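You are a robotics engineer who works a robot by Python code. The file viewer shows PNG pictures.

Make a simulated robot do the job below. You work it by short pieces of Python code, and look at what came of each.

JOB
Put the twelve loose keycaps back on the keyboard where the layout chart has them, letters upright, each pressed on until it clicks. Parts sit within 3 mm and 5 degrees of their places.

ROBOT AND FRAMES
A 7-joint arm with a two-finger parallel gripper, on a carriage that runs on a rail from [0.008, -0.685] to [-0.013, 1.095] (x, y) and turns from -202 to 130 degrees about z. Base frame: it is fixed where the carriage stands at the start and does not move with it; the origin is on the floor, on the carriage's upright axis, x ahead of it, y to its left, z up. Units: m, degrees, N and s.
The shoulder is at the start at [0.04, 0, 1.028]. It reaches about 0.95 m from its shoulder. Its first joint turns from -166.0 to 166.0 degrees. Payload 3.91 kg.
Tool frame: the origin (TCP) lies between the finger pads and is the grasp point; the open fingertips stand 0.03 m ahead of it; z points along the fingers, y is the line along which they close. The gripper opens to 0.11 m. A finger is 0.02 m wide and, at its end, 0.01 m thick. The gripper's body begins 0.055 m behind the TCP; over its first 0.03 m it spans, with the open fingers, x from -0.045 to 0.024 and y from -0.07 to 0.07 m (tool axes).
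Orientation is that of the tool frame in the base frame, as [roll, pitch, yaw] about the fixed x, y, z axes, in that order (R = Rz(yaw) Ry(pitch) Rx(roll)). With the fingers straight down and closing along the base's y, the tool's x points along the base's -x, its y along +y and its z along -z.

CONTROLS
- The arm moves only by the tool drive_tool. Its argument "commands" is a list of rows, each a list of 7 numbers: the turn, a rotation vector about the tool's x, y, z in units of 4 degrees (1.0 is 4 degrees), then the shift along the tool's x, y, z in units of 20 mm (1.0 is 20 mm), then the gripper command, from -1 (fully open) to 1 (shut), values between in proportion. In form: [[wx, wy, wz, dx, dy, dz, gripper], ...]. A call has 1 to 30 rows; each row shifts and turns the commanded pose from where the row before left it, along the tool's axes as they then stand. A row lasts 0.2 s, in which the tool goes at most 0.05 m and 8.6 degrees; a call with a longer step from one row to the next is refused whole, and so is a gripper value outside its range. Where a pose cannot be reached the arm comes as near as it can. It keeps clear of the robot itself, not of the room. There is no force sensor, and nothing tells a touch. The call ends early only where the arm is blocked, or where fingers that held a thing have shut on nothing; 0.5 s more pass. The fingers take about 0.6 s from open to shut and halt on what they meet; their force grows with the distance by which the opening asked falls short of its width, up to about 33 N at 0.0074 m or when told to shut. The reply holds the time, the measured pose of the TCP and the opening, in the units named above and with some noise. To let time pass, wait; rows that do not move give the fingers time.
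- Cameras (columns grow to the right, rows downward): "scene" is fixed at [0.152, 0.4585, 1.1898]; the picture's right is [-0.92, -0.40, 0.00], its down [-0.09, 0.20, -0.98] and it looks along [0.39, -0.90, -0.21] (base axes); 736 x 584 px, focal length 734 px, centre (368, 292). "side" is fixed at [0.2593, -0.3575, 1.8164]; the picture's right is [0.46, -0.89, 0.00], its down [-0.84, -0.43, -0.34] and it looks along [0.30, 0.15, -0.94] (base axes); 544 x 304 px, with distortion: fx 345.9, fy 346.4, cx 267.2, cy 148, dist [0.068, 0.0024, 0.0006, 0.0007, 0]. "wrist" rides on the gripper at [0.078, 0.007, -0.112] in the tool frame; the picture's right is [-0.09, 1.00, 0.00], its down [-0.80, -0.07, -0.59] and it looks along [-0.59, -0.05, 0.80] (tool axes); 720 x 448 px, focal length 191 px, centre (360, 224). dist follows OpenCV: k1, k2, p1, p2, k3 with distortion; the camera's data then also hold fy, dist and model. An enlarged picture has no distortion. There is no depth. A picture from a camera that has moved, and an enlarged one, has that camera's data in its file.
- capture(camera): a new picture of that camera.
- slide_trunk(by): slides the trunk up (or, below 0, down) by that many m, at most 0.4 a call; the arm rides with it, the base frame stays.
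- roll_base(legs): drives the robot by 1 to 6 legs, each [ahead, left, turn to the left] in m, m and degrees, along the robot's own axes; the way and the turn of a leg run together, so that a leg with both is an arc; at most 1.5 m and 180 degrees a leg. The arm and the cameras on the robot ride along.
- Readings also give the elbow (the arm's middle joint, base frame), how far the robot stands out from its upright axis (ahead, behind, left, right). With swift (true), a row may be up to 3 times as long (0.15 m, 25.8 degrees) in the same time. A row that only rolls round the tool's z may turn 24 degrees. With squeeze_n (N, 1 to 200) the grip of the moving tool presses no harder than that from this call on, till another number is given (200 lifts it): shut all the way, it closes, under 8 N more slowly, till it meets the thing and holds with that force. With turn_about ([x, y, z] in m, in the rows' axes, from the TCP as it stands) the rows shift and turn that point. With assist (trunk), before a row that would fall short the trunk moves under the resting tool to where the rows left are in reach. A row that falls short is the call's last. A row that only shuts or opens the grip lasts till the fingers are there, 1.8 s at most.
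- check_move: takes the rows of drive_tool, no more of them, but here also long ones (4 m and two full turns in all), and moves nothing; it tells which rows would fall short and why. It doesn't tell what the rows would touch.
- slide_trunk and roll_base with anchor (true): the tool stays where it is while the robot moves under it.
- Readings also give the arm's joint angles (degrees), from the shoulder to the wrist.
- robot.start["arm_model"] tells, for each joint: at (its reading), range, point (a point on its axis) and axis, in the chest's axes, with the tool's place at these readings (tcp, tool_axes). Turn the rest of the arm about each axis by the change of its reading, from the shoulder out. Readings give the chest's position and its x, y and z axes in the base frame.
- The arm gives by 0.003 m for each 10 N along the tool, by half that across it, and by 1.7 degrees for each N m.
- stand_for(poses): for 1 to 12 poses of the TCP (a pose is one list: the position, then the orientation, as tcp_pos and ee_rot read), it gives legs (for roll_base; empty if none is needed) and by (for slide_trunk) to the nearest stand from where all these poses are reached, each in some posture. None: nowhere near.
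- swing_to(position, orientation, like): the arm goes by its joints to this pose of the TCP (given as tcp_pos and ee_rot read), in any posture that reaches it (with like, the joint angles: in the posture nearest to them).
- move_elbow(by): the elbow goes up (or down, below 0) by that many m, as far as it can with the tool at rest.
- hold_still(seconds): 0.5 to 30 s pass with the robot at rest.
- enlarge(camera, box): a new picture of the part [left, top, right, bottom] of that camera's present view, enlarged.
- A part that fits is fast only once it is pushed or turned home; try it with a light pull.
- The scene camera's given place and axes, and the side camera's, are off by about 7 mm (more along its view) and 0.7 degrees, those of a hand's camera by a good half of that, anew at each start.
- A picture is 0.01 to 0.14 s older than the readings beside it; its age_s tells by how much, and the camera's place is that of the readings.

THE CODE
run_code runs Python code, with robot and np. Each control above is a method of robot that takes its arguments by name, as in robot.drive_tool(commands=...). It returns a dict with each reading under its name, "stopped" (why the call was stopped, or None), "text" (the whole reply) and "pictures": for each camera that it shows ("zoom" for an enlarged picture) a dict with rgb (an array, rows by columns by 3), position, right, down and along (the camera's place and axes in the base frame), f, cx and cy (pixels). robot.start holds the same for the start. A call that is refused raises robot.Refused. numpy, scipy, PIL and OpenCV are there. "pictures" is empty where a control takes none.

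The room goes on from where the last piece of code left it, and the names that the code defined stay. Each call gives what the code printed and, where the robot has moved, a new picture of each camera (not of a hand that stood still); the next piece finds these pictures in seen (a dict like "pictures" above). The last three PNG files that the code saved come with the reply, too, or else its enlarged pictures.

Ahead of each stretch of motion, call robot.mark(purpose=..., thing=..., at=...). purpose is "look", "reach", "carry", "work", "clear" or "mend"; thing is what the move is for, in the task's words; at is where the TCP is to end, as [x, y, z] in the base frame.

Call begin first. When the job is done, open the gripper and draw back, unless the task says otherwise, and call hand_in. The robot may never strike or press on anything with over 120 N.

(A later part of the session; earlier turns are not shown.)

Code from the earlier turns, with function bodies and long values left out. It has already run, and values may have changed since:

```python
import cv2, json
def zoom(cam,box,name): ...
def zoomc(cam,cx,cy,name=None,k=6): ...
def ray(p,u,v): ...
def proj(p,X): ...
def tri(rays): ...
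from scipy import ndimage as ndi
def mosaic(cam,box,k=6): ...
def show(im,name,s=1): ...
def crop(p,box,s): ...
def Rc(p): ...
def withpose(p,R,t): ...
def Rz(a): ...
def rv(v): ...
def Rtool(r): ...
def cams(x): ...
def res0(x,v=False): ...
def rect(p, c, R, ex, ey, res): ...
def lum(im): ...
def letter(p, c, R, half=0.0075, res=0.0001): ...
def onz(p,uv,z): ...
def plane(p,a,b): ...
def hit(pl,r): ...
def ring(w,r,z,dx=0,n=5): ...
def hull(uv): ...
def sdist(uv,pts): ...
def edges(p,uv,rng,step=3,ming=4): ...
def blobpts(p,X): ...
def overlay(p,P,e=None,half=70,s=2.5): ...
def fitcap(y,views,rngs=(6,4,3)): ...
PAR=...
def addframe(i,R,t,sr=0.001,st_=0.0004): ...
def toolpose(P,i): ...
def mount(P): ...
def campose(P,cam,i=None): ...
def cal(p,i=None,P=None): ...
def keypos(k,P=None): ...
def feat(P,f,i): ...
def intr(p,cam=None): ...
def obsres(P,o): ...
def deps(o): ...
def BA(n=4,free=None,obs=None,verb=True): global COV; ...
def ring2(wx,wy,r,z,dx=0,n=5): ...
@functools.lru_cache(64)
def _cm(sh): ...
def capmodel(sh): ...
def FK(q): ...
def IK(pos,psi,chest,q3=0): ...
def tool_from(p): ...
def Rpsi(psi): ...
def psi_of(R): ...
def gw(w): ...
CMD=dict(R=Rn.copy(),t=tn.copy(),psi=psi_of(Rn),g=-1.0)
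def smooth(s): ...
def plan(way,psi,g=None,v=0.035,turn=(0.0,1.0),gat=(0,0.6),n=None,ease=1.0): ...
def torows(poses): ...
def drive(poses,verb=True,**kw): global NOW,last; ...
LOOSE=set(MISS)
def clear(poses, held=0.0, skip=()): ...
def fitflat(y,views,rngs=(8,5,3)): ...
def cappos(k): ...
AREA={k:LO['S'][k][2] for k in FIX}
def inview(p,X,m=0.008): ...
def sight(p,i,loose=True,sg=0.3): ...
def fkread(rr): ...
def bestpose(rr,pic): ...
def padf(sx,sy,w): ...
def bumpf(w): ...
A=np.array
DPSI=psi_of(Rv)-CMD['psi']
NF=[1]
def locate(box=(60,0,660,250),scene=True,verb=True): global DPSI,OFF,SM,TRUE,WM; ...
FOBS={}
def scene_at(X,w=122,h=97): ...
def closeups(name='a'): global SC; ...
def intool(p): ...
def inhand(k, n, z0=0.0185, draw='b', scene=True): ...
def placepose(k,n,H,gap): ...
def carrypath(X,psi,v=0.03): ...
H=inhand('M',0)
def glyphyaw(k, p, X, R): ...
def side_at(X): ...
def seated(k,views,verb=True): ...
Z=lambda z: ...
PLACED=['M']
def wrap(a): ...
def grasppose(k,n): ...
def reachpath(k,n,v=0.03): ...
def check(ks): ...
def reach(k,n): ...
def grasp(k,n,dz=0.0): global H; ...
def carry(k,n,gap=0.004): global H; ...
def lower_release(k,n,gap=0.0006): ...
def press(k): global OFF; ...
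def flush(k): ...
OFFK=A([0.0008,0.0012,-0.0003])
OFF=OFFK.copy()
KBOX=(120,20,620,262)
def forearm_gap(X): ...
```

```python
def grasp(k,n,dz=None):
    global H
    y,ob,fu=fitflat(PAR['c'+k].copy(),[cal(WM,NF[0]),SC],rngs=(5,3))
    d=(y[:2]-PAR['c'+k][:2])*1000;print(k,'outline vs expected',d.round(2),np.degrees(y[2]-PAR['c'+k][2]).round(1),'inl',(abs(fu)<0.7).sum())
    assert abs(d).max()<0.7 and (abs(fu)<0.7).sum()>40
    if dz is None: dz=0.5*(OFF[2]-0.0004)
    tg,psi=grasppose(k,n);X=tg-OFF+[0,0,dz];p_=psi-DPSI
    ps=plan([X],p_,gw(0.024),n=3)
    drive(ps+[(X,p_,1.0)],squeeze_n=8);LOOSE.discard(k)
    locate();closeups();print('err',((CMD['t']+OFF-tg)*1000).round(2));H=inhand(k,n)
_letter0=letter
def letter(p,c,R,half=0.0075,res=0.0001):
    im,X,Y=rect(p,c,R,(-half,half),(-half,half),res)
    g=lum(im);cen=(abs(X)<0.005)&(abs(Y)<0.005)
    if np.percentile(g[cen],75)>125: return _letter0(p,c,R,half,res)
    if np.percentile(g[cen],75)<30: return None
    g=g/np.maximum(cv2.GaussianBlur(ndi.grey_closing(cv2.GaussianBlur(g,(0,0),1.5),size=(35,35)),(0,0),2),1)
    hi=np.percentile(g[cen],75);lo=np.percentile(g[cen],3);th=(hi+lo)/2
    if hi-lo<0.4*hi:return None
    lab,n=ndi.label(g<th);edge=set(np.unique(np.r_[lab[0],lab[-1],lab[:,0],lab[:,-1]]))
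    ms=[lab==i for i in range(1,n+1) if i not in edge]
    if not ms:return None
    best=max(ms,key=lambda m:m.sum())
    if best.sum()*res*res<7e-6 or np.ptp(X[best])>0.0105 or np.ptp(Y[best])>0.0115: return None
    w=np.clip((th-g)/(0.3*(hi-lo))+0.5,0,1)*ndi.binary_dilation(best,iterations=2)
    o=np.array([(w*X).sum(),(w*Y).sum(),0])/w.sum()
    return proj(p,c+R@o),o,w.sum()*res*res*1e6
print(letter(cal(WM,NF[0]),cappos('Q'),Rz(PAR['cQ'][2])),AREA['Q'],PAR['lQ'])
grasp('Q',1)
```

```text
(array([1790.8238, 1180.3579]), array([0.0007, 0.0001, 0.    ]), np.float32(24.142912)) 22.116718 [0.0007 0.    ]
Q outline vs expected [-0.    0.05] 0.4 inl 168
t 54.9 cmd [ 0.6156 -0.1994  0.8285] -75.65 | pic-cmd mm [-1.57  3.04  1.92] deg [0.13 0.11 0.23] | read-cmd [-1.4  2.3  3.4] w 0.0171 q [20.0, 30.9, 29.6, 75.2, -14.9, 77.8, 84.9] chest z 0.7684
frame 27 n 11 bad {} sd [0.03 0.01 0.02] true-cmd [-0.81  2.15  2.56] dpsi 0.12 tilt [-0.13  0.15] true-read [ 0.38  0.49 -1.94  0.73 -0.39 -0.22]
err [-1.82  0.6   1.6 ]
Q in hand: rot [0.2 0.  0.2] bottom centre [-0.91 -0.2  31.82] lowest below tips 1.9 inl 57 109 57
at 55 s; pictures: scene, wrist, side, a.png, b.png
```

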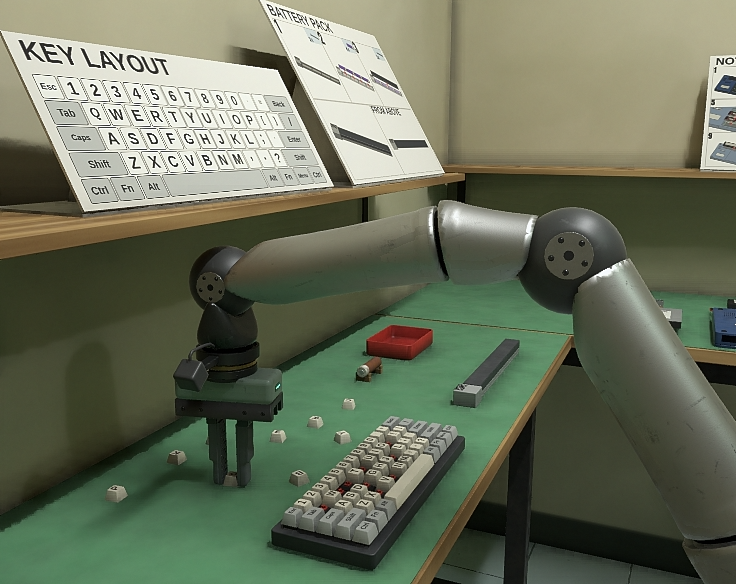

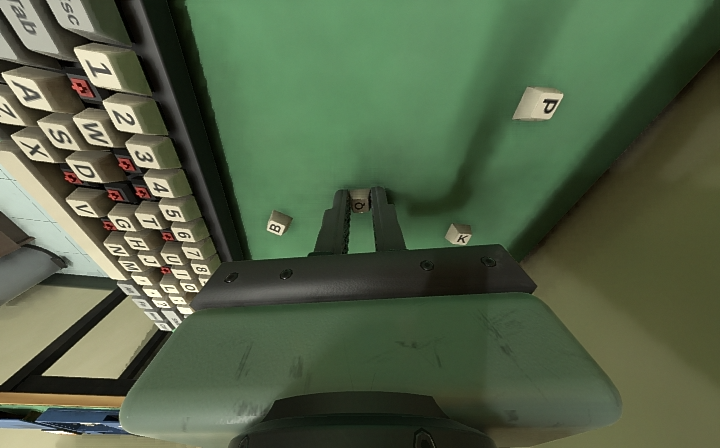

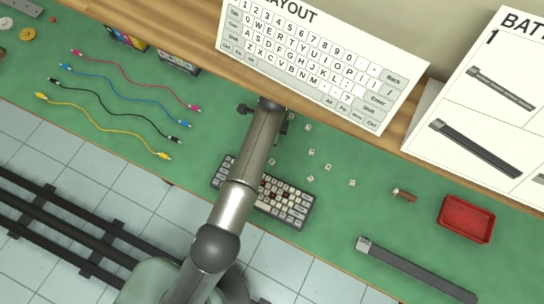

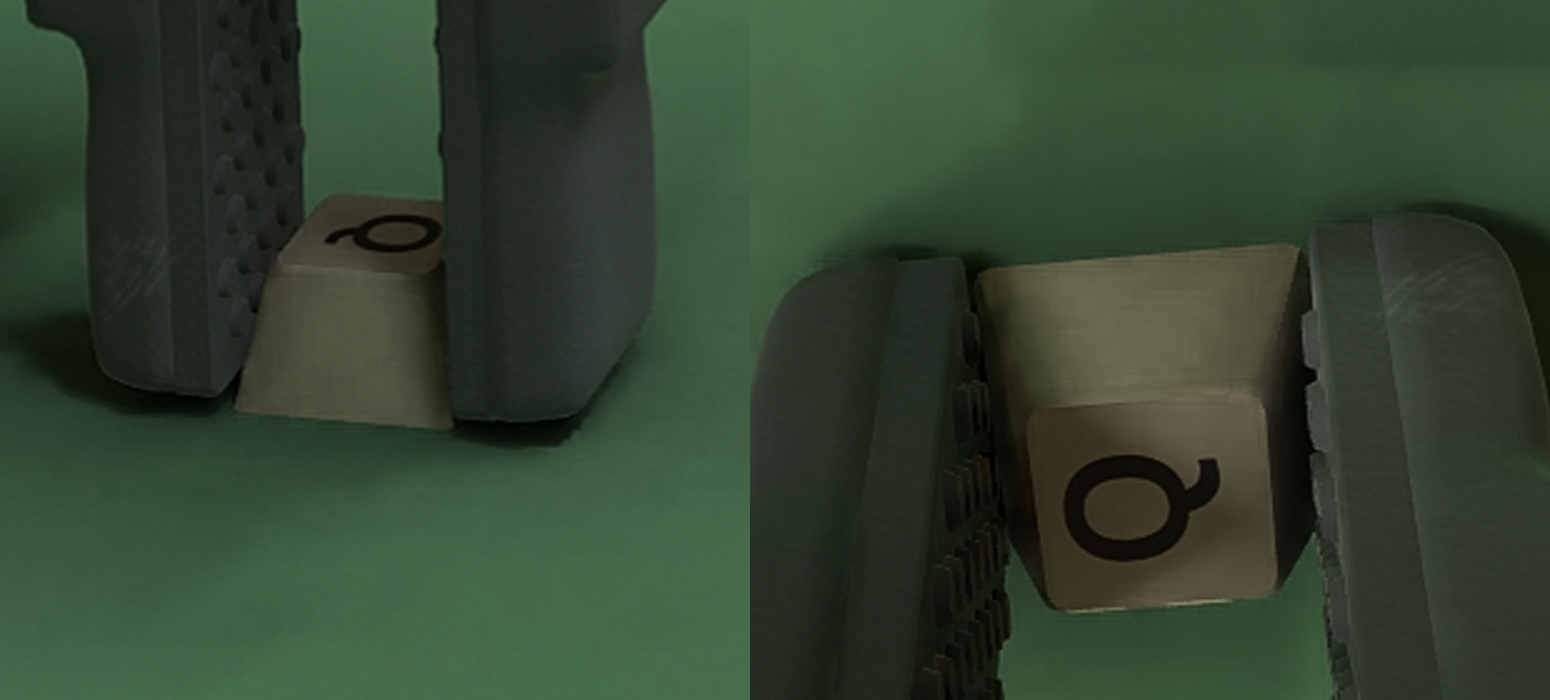

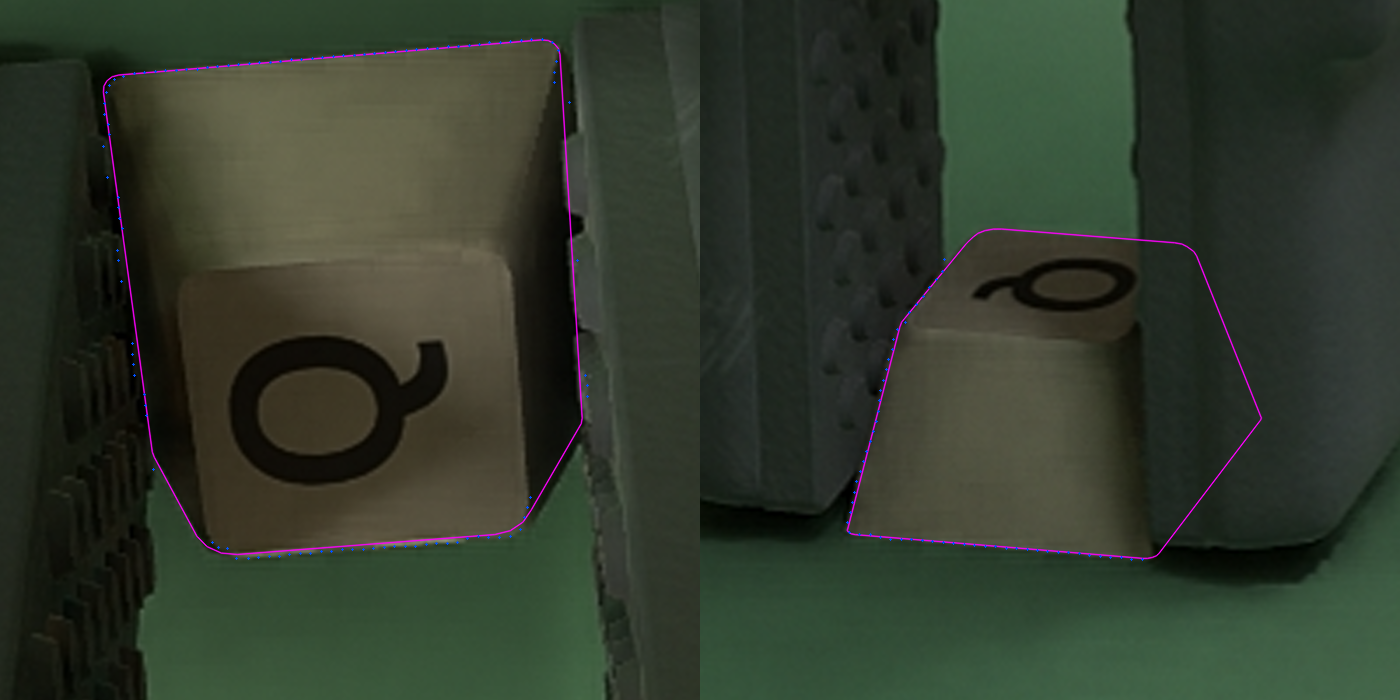

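```python
def refit(k):
    global PAR
    Rt,tt=TRUE;X=Rt@H['t']+tt
    y,ob,fu=fitflat(np.r_[X[:2],PAR['c'+k][2]],[cal(WM,NF[0]),SC],rngs=(5,3));PAR['c'+k]=y;print(k,y[:2],np.degrees(y[2]),(abs(fu)<0.7).sum())
refit('Q')
tg,psi=grasppose('Q',1);tg=tg+Rpsi(psi)@[0,0.0007,0]
robot.mark(purpose='mend',thing='keycap Q',at=tg.tolist())
X=tg-OFF;X[2]=CMD['t'][2]-0.0008
drive([(CMD['t'].copy(),CMD['psi'],gw(0.023)),(X,CMD['psi'],gw(0.023))]);locate();closeups();print('err',((CMD['t']+OFF-tg)*1000).round(2))
```

```text
Q [ 0.6148 -0.1982] 194.37303452599053 107
t 55.8 cmd [ 0.6163 -0.2002  0.8277] -75.65 | pic-cmd mm [-1.08  2.94  1.01] deg [0.19 0.21 0.26] | read-cmd [-0.8  1.7  3.5] w 0.0228 q [19.9, 31.1, 29.5, 75.0, -15.0, 77.7, 84.9] chest z 0.7683
frame 28 n 9 bad {} sd [0.04 0.02 0.02] true-cmd [-0.49  2.45  1.76] dpsi 0.12 tilt [-0.14  0.17] true-read [-0.43 -1.15 -2.4   0.48  0.1  -0.65]
err [0.32 0.3  0.  ]
at 56 s; pictures: scene, wrist, side, a.png
```

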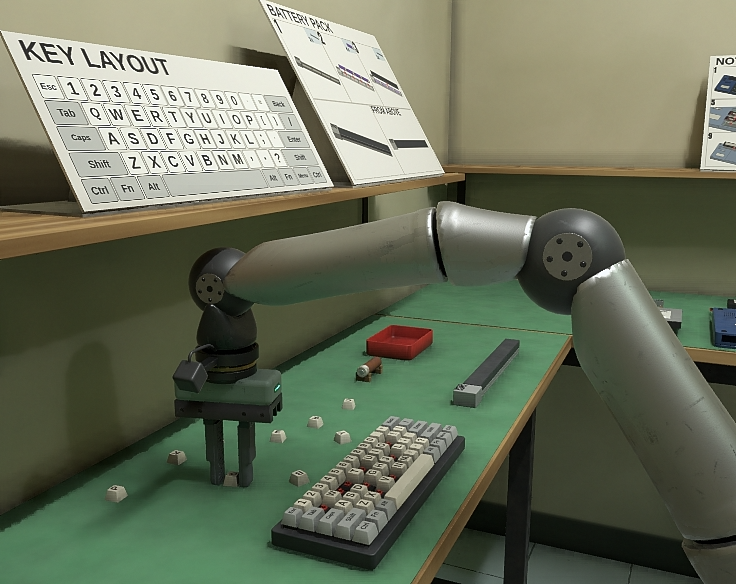

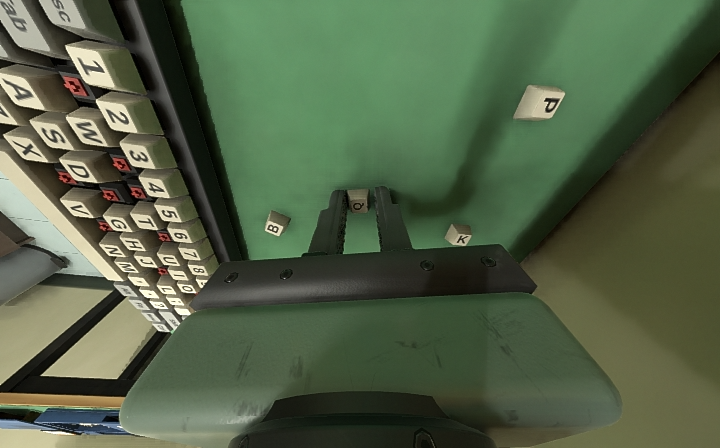

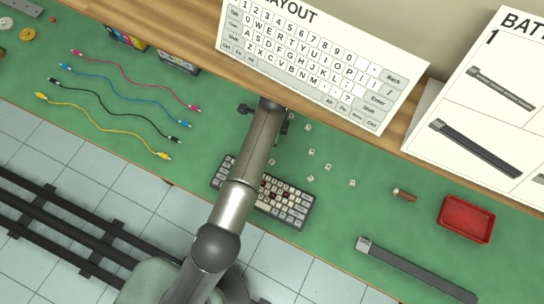

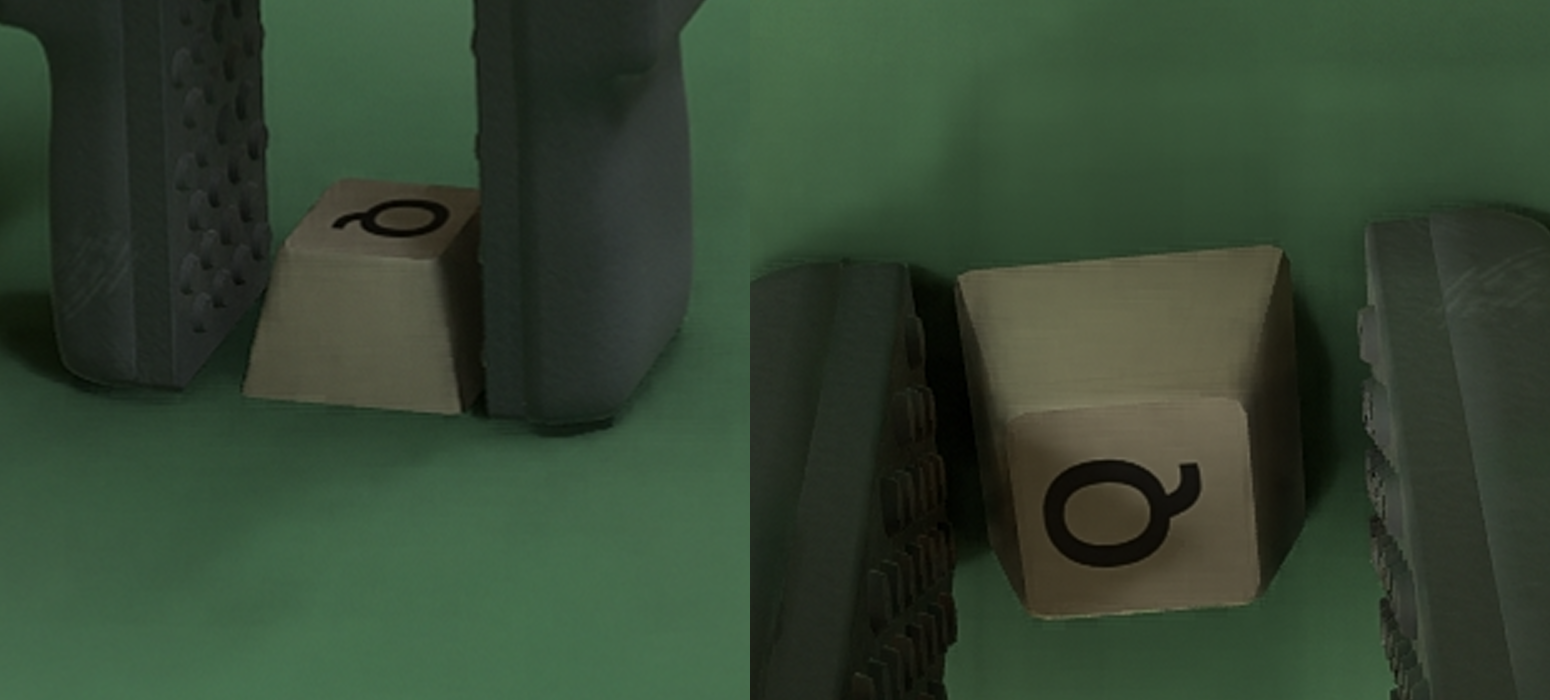

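```python
drive([(CMD['t'].copy(),CMD['psi'],1.0)],squeeze_n=8);locate();closeups();print('err',((CMD['t']+OFF-tg)*1000).round(2));H=inhand('Q',1)
```

```text
t 56.8 cmd [ 0.6163 -0.2002  0.8277] -75.65 | pic-cmd mm [-2.04  2.58  0.41] deg [0.21 0.09 0.71] | read-cmd [-0.6  1.3  3.5] w 0.017 q [20.0, 31.1, 29.6, 75.0, -15.1, 77.7, 84.4] chest z 0.7683
frame 29 n 9 bad {} sd [0.04 0.02 0.02] true-cmd [-0.29  2.05  1.76] dpsi 0.61 tilt [-0.1   0.15] true-read [-0.97  0.12 -1.83  0.96  0.14 -0.46]
err [ 0.52 -0.1  -0.  ]
Q in hand: rot [12.4  0.6 -0. ] bottom centre [ 0.16 -0.24 28.12] lowest below tips 0.1 inl 79 121 52
at 57 s; pictures: scene, wrist, side, a.png, b.png
```

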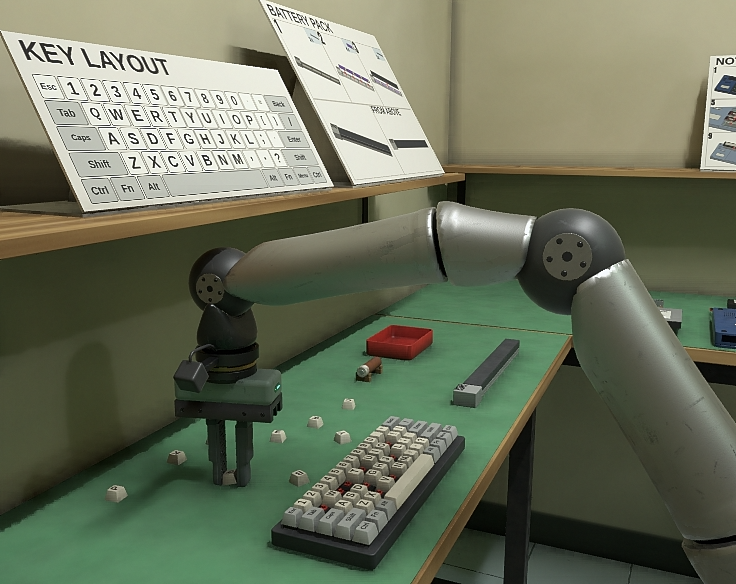

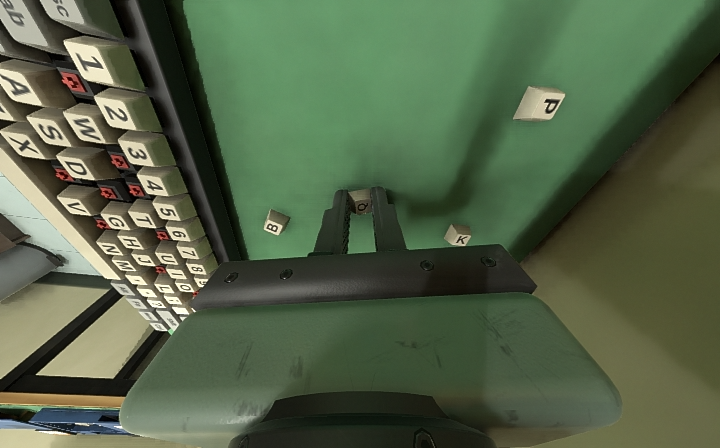

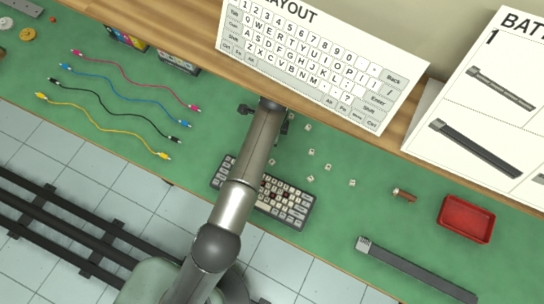

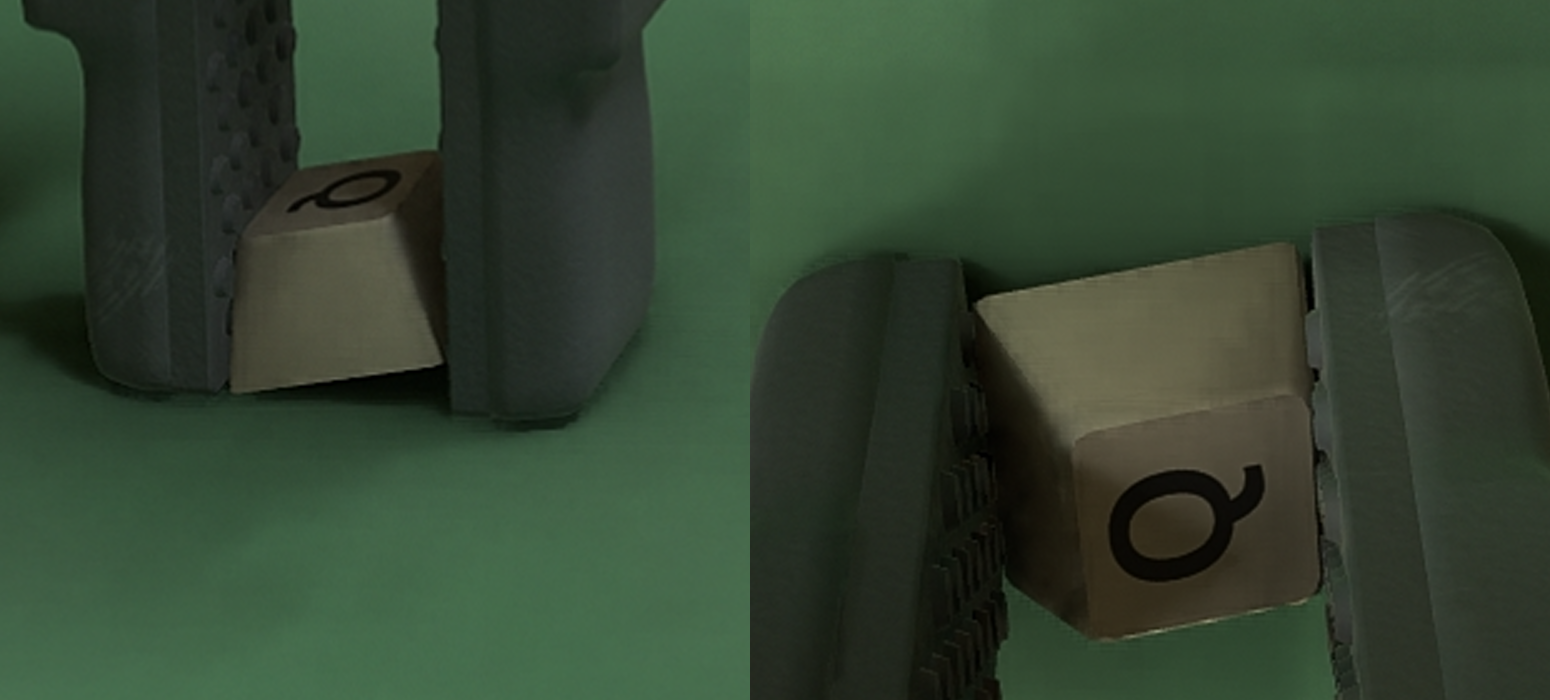

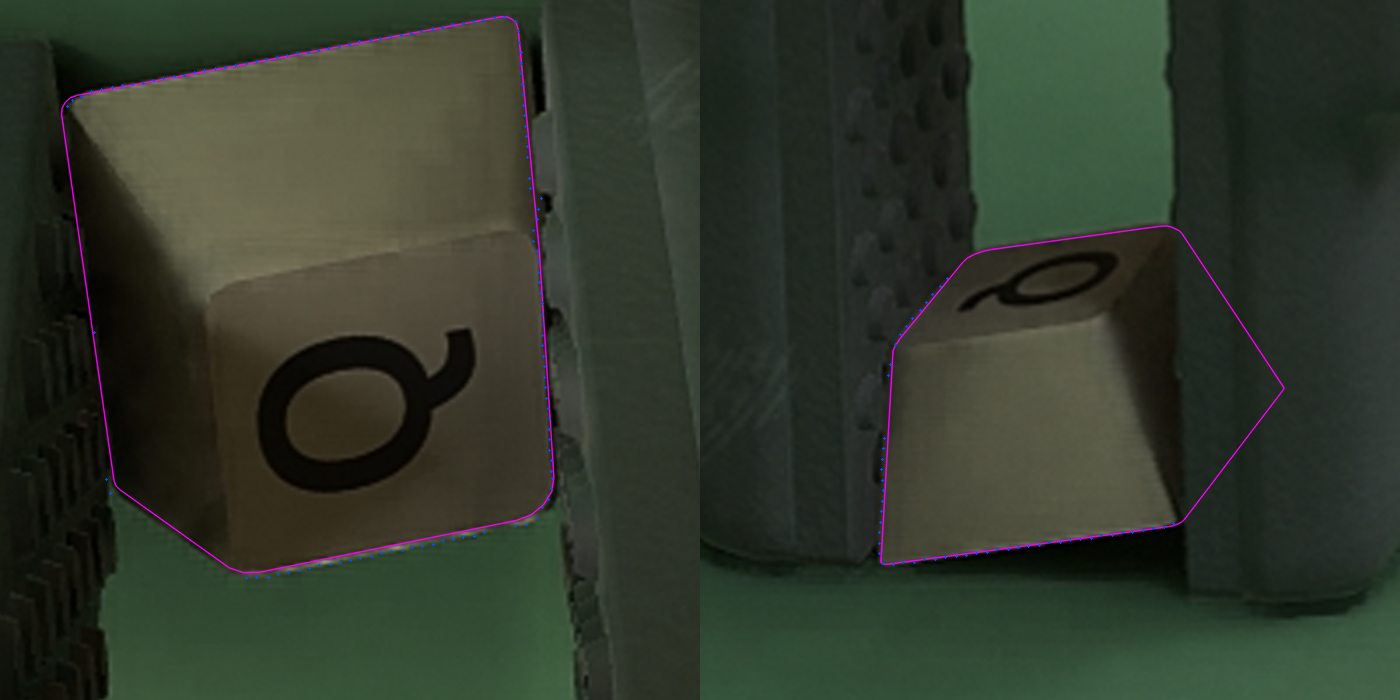

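```python
def place(k,n):
    global OFF
    assert H is not None and 8<abs(H['rot'][0])<20,'grip'
    OFF=A([0.0004,0.0012,-0.0001]);carry(k,n)
    assert H is not None and abs(H['rot'][0])<20 and abs(H['rot'][1])<4 and len(FOBS[NF[0]])>=5
    return lower_release(k,n)
place('Q',1)
```

```text
rows 28 gaps [  12.6    3.6 1000. ]
t 62.6 cmd [ 0.4687 -0.1459  0.867 ] 89.99 | pic-cmd mm [-0.83  1.12 -0.51] deg [ 0.17 -0.09  0.12] | read-cmd [-1.4  1.6  1.3] w 0.017 q [58.3, 15.0, 75.1, 101.8, -14.7, 74.5, -69.8] chest z 0.7689
frame 30 n 13 bad {} sd [0.02 0.02 0.05] true-cmd [-0.51  1.63  0.63] dpsi 0.01 tilt [0.17 0.22] true-read [ 0.8  -1.46 -1.98  0.39  0.04 -0.12]
err [-0.91  0.43  0.73]
Q in hand: rot [13.1  0.9  0.4] bottom centre [ 0.16 -0.33 28.21] lowest below tips 0.3 inl 58 89 68
t 63.3 cmd [ 0.4695 -0.1463  0.8628] 90.59 | pic-cmd mm [ 0.9   0.99 -1.21] deg [ 0.21 -0.18  0.12] | read-cmd [-0.3  2.   0.5] w 0.017 q [57.8, 15.5, 74.7, 102.2, -15.3, 74.0, -69.9] chest z 0.7689
frame 31 n 13 bad {} sd [0.02 0.02 0.05] true-cmd [-0.02  1.5   0.22] dpsi 0.01 tilt [0.16 0.23] true-read [ 0.39  0.22 -1.84 -0.27 -0.07  0.21]
err [ 0.49 -0.13 -0.42]
t 63.8 cmd [ 0.4695 -0.1463  0.8628] 90.59 | pic-cmd mm [-0.58  0.94 -0.55] deg [ 0.11 -0.21  0.51] | read-cmd [-0.3  2.   0.4] w 0.0212 q [57.8, 15.6, 74.8, 102.2, -15.4, 74.0, -70.3] chest z 0.7689
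frame 32 n 13 bad {} sd [0.02 0.02 0.05] true-cmd [0.05 1.54 0.17] dpsi 0.51 tilt [0.21 0.18] true-read [ 1.18  0.01  0.01  0.35 -0.02 -0.04]
Q off seat mm [ 0.16 -0.62  1.19]  ['wrist', 'scene'] miss 0.01 yaw [-3.6, -7.6] fit [0.07, 0.12]
at 64 s; pictures: scene, wrist, side, b.png, a.png
```

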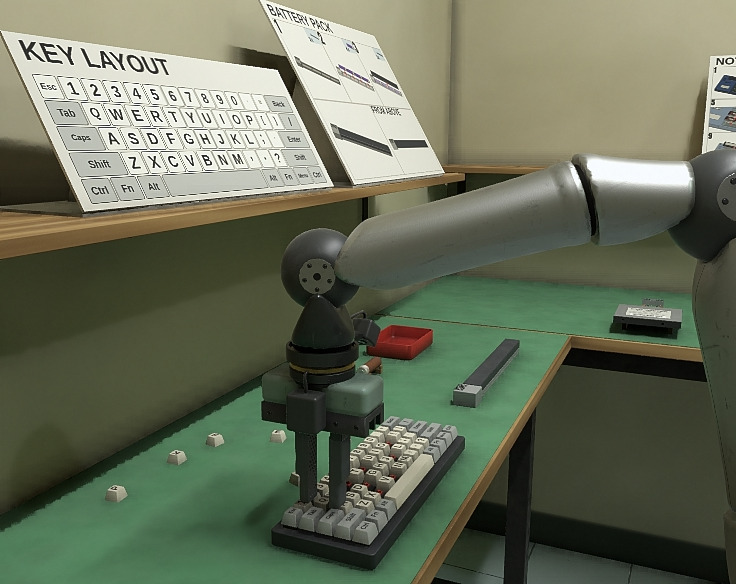

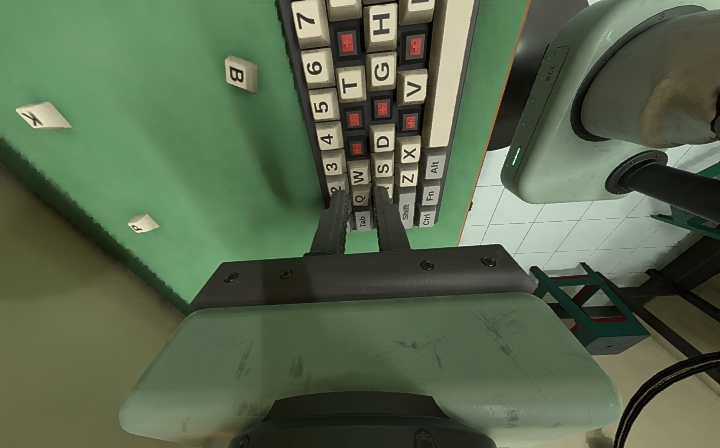

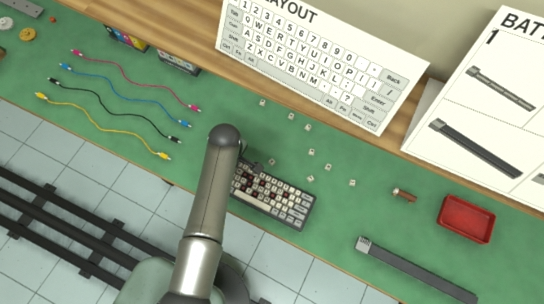

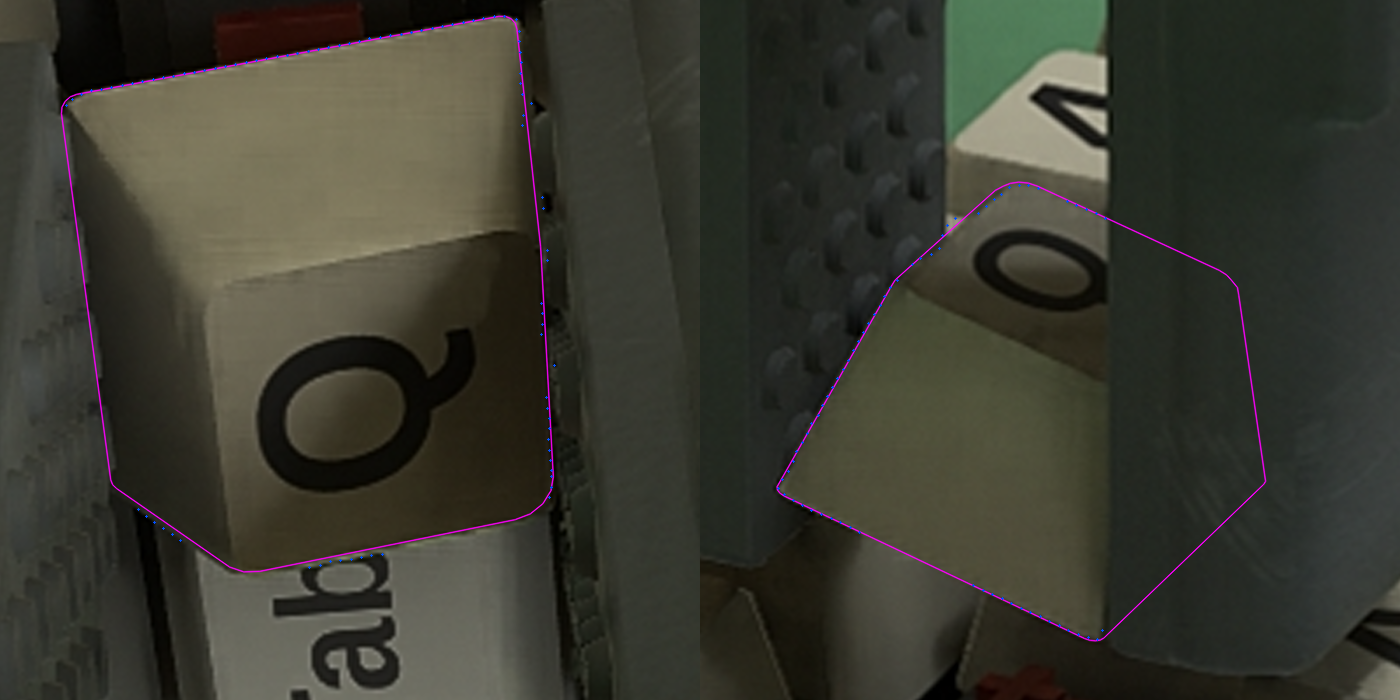

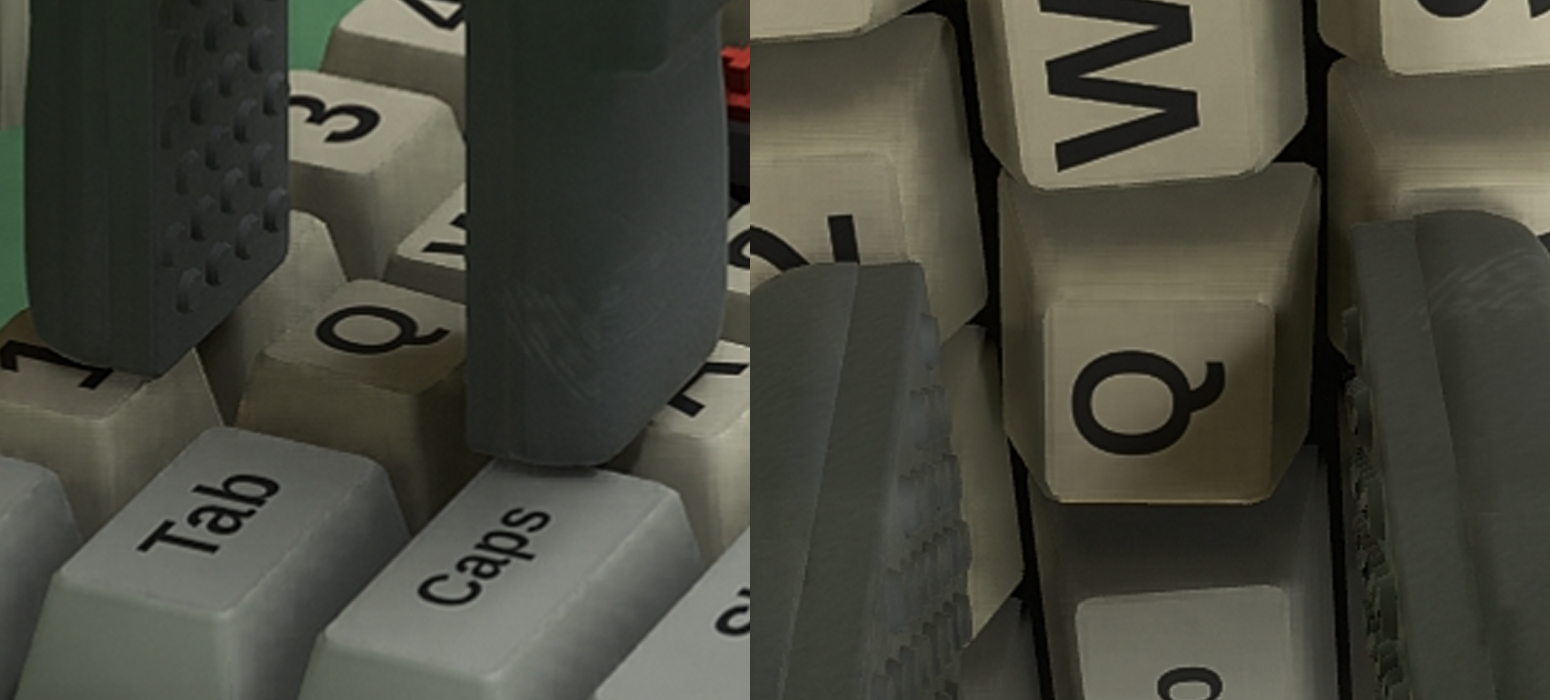

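```python
def topview(k,p,d=(0,0,1.2),half=0.014,res=0.00004,yaw=0):
    im=rect(p,keypos(k)+A(d)/1000,Rz(PAR['kb'][3]+np.radians(yaw)),(-half,half),(-half,half),res)[0][:700,:700].copy()
    im=(255*np.clip(im/np.percentile(im,99),0,1)**0.8).astype(np.uint8)
    c=int(half/res);h=int(0.0066/res);cv2.rectangle(im,(c-h,c-h),(c+h,c+h),(0,0,255),1);return im
qw=cal(WM,NF[0]);d=(0.16,-0.62,1.19)
show(np.hstack([topview('Q',qw,d),topview('Q',qw,d,yaw=-3.6)]),'a')
```

```text
at 64 s; pictures: a.png
```

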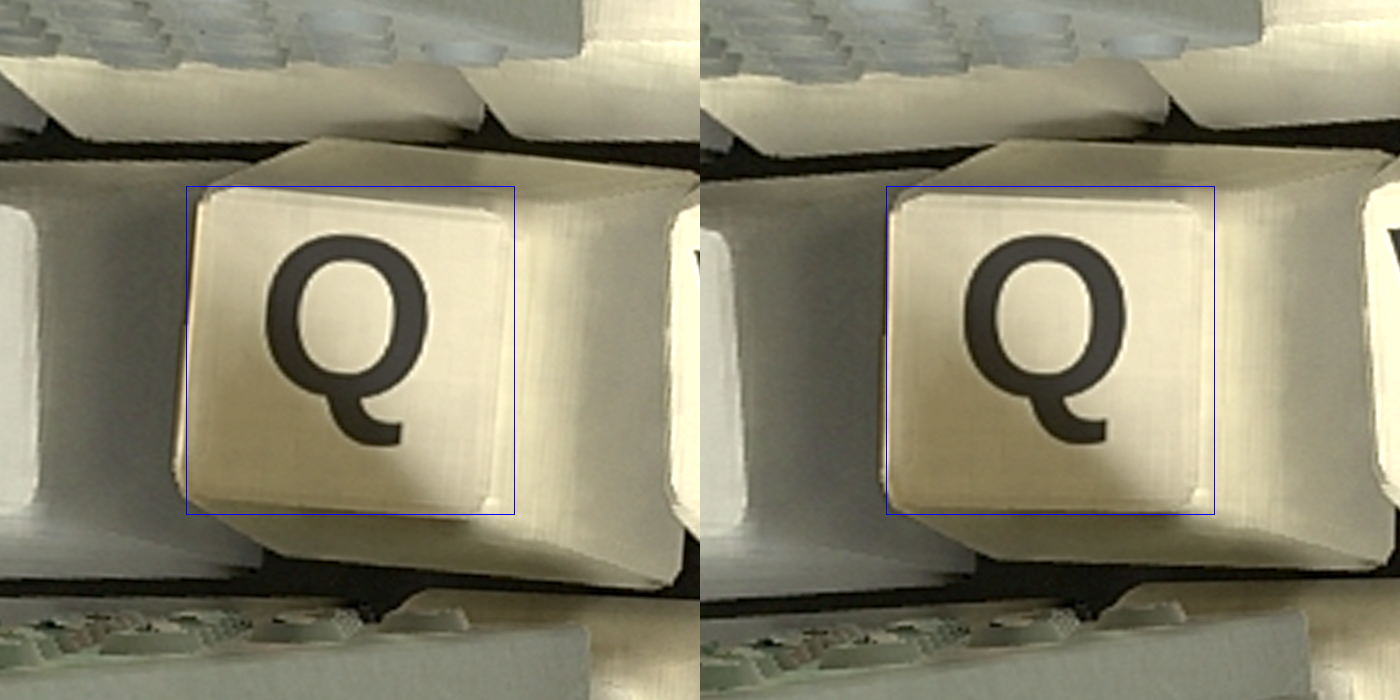

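```python
def edgeyaw(k,p,d):
    an=np.arange(-10,10.01,0.2);sc_=[]
    for a in an:
        im,X,Y=rect(p,keypos(k)+A(d)/1000,Rz(PAR['kb'][3]+np.radians(a)),(-.008,.008),(-.008,.008),0.00005)
        g=np.log(lum(im)+10);x=X[:,0];mid=abs(x)<0.0045;band=(abs(x)>0.0057)&(abs(x)<0.0074)
        pr=[ndi.gaussian_filter1d(v,1.5,order=1)[band] for v in (g[:,mid].mean(1),g[mid,:].mean(0))]
        sc_.append(sum((v**2).sum() for v in pr))
    return round(float(an[np.argmax(ndi.gaussian_filter1d(A(sc_),2))]),1)
print('before',edgeyaw('Q',qw,d))
def square(k):
    robot.mark(purpose='work',thing='keycap '+k,at=(CMD['t']+OFF).tolist())
    drive([(CMD['t'].copy(),np.degrees(PAR['kb'][3])+90*round(CMD['psi']/90)-0.3,gw(0.0127))],squeeze_n=3);locate(KBOX);closeups()
    r=seated(k,[cal(WM,NF[0]),SC]);d=r[0] if r and r[2]>1 else (0,0,1.2)
    print('edge yaw',edgeyaw(k,cal(WM,NF[0]),d));show(topview(k,cal(WM,NF[0]),d),'b')
square('Q')
```

```text
before -5.2
t 64.6 cmd [ 0.4695 -0.1463  0.8628] 90.3 | pic-cmd mm [1.01 1.17 0.22] deg [ 0.1  -0.07  0.4 ] | read-cmd [-0.6  2.   0.4] w 0.0135 q [57.7, 15.5, 74.7, 102.2, -15.4, 74.1, -69.9] chest z 0.7689
frame 33 n 13 bad {} sd [0.02 0.02 0.05] true-cmd [-0.27  1.47  0.19] dpsi 0.40 tilt [0.13 0.1 ] true-read [ 0.12 -1.14  0.1  -0.37 -0.16 -0.36]
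Q off seat mm [ 0.52 -0.29  1.09]  ['wrist', 'scene'] miss 0.26 yaw [0.2, 0.7] fit [0.07, 0.13]
edge yaw -0.0
at 65 s; pictures: scene, wrist, side, a.png, b.png
```

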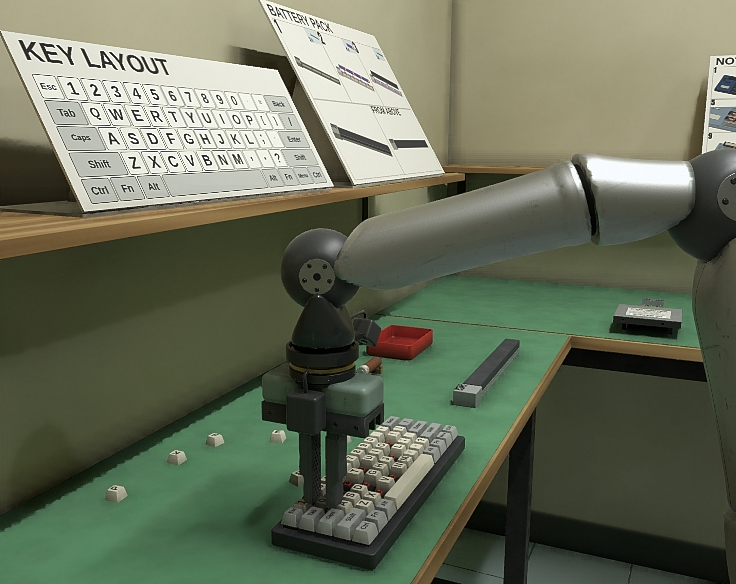

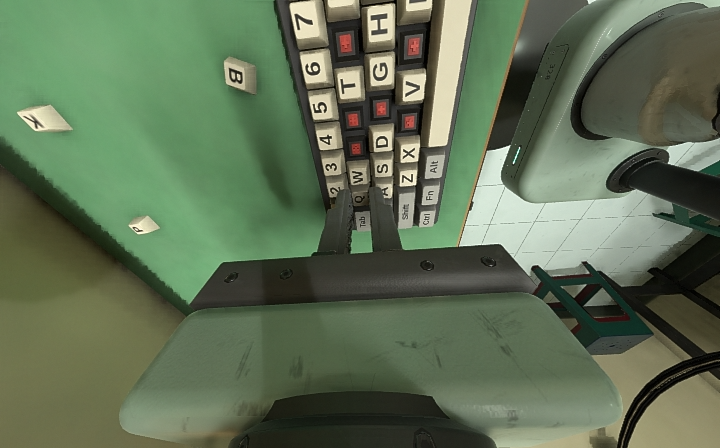

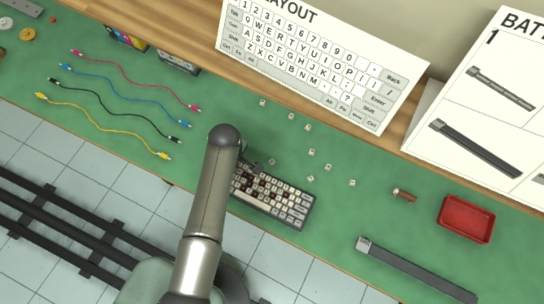

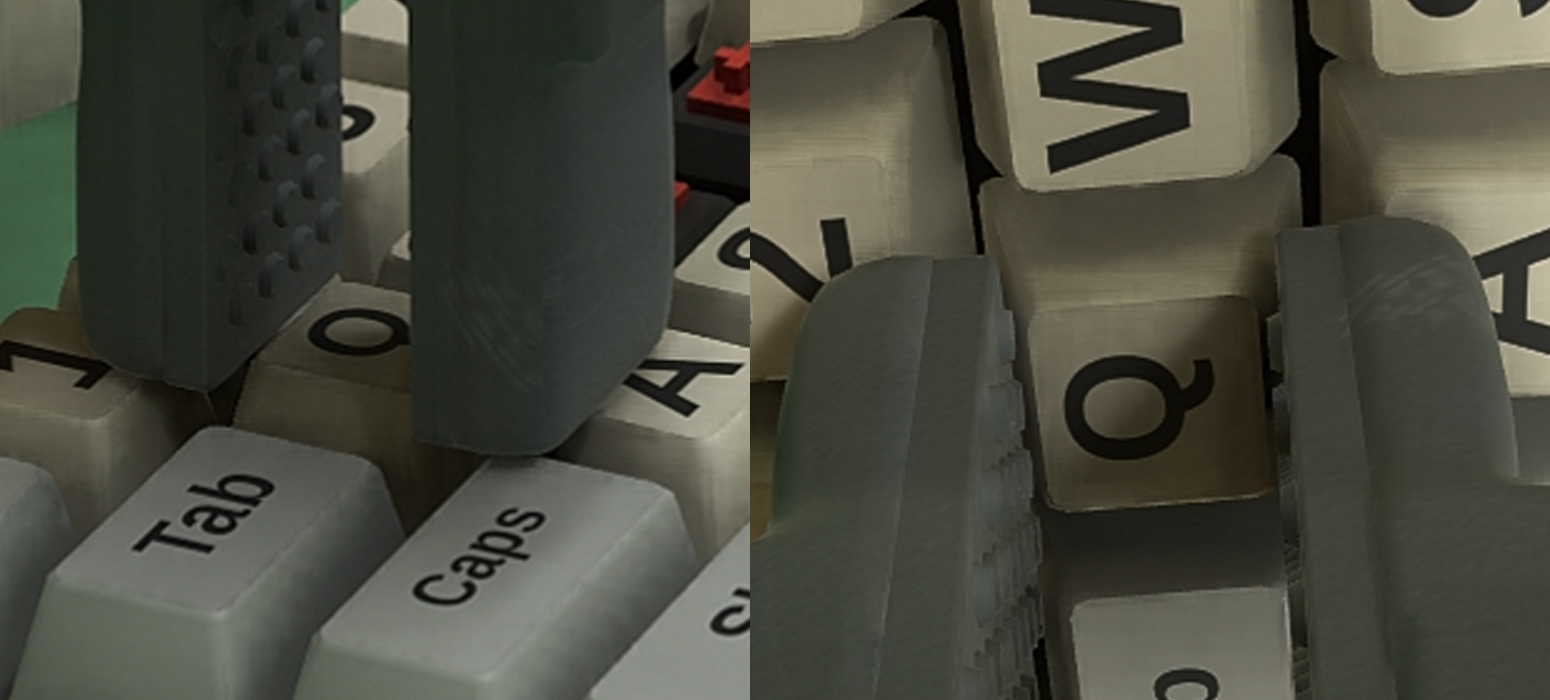

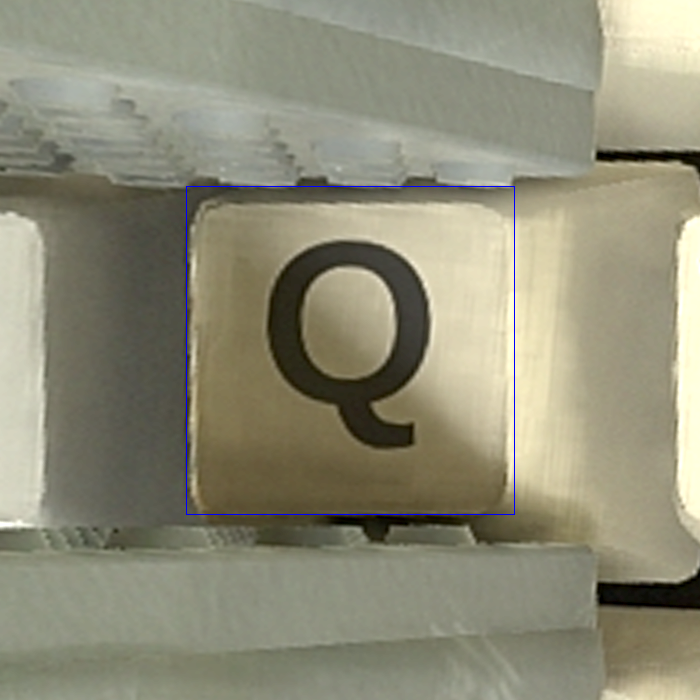

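```python
def press(k):
    global OFF
    base=keypos(k)+[0,0,0.03]-OFF;p_=CMD['psi'];Z=lambda z:base+[0,0,z];O=OFF.copy()
    robot.mark(purpose='work',thing='keycap '+k,at=(keypos(k)+[0,0,0.03]).tolist())
    g=min(CMD['g'],gw(0.017));pre=[(CMD['t'].copy(),p_,g)] if g!=CMD['g'] else []
    drive(pre+[(Z(0.004),p_,g),(Z(0.004),p_,1.0),(Z(0.001),p_,1.0),(Z(-0.002),p_,1.0),(Z(-0.0045),p_,1.0)],squeeze_n=8)
    locate(KBOX);e=(CMD['t']+OFF-keypos(k)-[0,0,0.03])*1000;print('pressed: tips vs key tops',e.round(2));OFF=O
    if k not in PLACED: PLACED.append(k)
    assert e[2]<0.45,'not home'
def grasp(k,n):
    global H
    y,ob,fu=fitflat(PAR['c'+k].copy(),[cal(WM,NF[0]),SC],rngs=(5,3))
    d=(y[:2]-PAR['c'+k][:2])*1000;print(k,'outline vs expected',d.round(2),np.degrees(y[2]-PAR['c'+k][2]).round(1),'inl',(abs(fu)<0.7).sum())
    assert abs(d).max()<0.7 and (abs(fu)<0.7).sum()>40
    tg,psi=grasppose(k,n);tg=tg+Rpsi(psi)@[0,0.0008,0];X=tg-OFF-[0,0,0.0002];p_=psi-0.35
    drive(plan([X],p_,gw(0.024),n=3));locate();e=Rpsi(psi).T@(CMD['t']+OFF-tg)*1000*[1,1,-1];print('err (tool x, y, up)',e.round(2))
    ps=[];X=CMD['t'].copy()
    if e[2]>0.55 or abs(e[1])>0.8: X=tg-OFF;ps=[(X,p_,CMD['g'])]
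    drive(ps+[(X,p_,1.0)],squeeze_n=8);LOOSE.discard(k)
    locate();closeups();print('err',((CMD['t']+OFF-tg)*1000).round(2));H=inhand(k,n)
press('Q');reach('B',-1);flush('Q');print(last['elbow']);grasp('B',-1)
```

```text
t 66.8 cmd [ 0.4694 -0.1463  0.8582] 90.3 | pic-cmd mm [0.01 1.09 3.8 ] deg [-0.05 -0.27  0.47] | read-cmd [-1.1  1.7  5.3] w 0.0 q [57.6, 15.4, 74.5, 102.3, -15.4, 73.9, -69.9] chest z 0.7689
frame 34 n 14 bad {} sd [0.02 0.02 0.04] true-cmd [-0.41  1.48  4.69] dpsi 0.40 tilt [0.25 0.01] true-read [ 1.03  0.32 -1.22 -0.02  0.12 -0.12]
pressed: tips vs key tops [-0.14  0.01  0.  ]
rows 8 gaps [  27.1    6.8 1000. ] slide before lift-off [ 2.4 -2.7] -0.6
t 68.9 cmd [ 0.5469 -0.2334  0.8432] 67.87 | pic-cmd mm [ 0.24  2.31 -1.29] deg [ 0.15 -0.15  0.3 ] | read-cmd [-0.   1.9 -0.6] w 0.0271 q [48.1, 27.8, 60.2, 89.7, -24.3, 76.7, -53.2] chest z 0.7685
frame 35 n 20 bad {} sd [0.01 0.01 0.02] true-cmd [-0.33  1.67 -1.52] dpsi 0.28 tilt [0.15 0.15] true-read [ 0.04 -0.04 -0.31 -0.48 -0.39 -0.65]
hover err [-0.06  0.21 12.19] seen ['3', '4', '5', '6', '7', '8', '9', 'W', 'T', 'U', 'I', 'O', 'S', 'D', 'H', 'Z', 'X', 'V', 'B', 'F']
Q scene offset at key-top level [-0.02 -0.19] yaw -1.6
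[0.1955, -0.3134, 1.0939]
B outline vs expected [-0.04 -0.08] -0.1 inl 145
t 69.8 cmd [ 0.5462 -0.2334  0.8308] 67.93 | pic-cmd mm [ 1.15  1.89 -2.42] deg [ 0.25 -0.07  0.34] | read-cmd [ 1.4  2.5 -0.9] w 0.0239 q [47.9, 28.3, 59.7, 91.0, -24.8, 75.1, -52.9] chest z 0.7685
frame 36 n 17 bad {'I': [0.09, 0.01]} sd [0.01 0.01 0.02] true-cmd [ 0.95  1.49 -0.88] dpsi 0.28 tilt [0.15 0.15] true-read [-1.86 -1.48 -1.   -0.33 -0.57  0.5 ]
err (tool x, y, up) [-0.3  -1.26  0.44]
t 70.9 cmd [ 0.5449 -0.2332  0.8303] 67.93 | pic-cmd mm [1.09 1.69 0.81] deg [ 0.1  -0.19  0.32] | read-cmd [1.3 2.9 1.1] w 0.0166 q [48.1, 27.9, 59.8, 91.2, -24.6, 75.1, -52.9] chest z 0.7685
frame 37 n 16 bad {} sd [0.01 0.01 0.02] true-cmd [0.8  1.9  0.88] dpsi 0.29 tilt [0.22 0.1 ] true-read [ 0.03 -0.55 -0.45 -0.39 -0.24 -0.25]
err [-0.15  0.41  1.77]
B in hand: rot [-3.2  1.4 -2.1] bottom centre [ 0.75  0.73 31.69] lowest below tips 2.4 inl 85 129 26
at 71 s; pictures: scene, wrist, side, a.png, b.png
```

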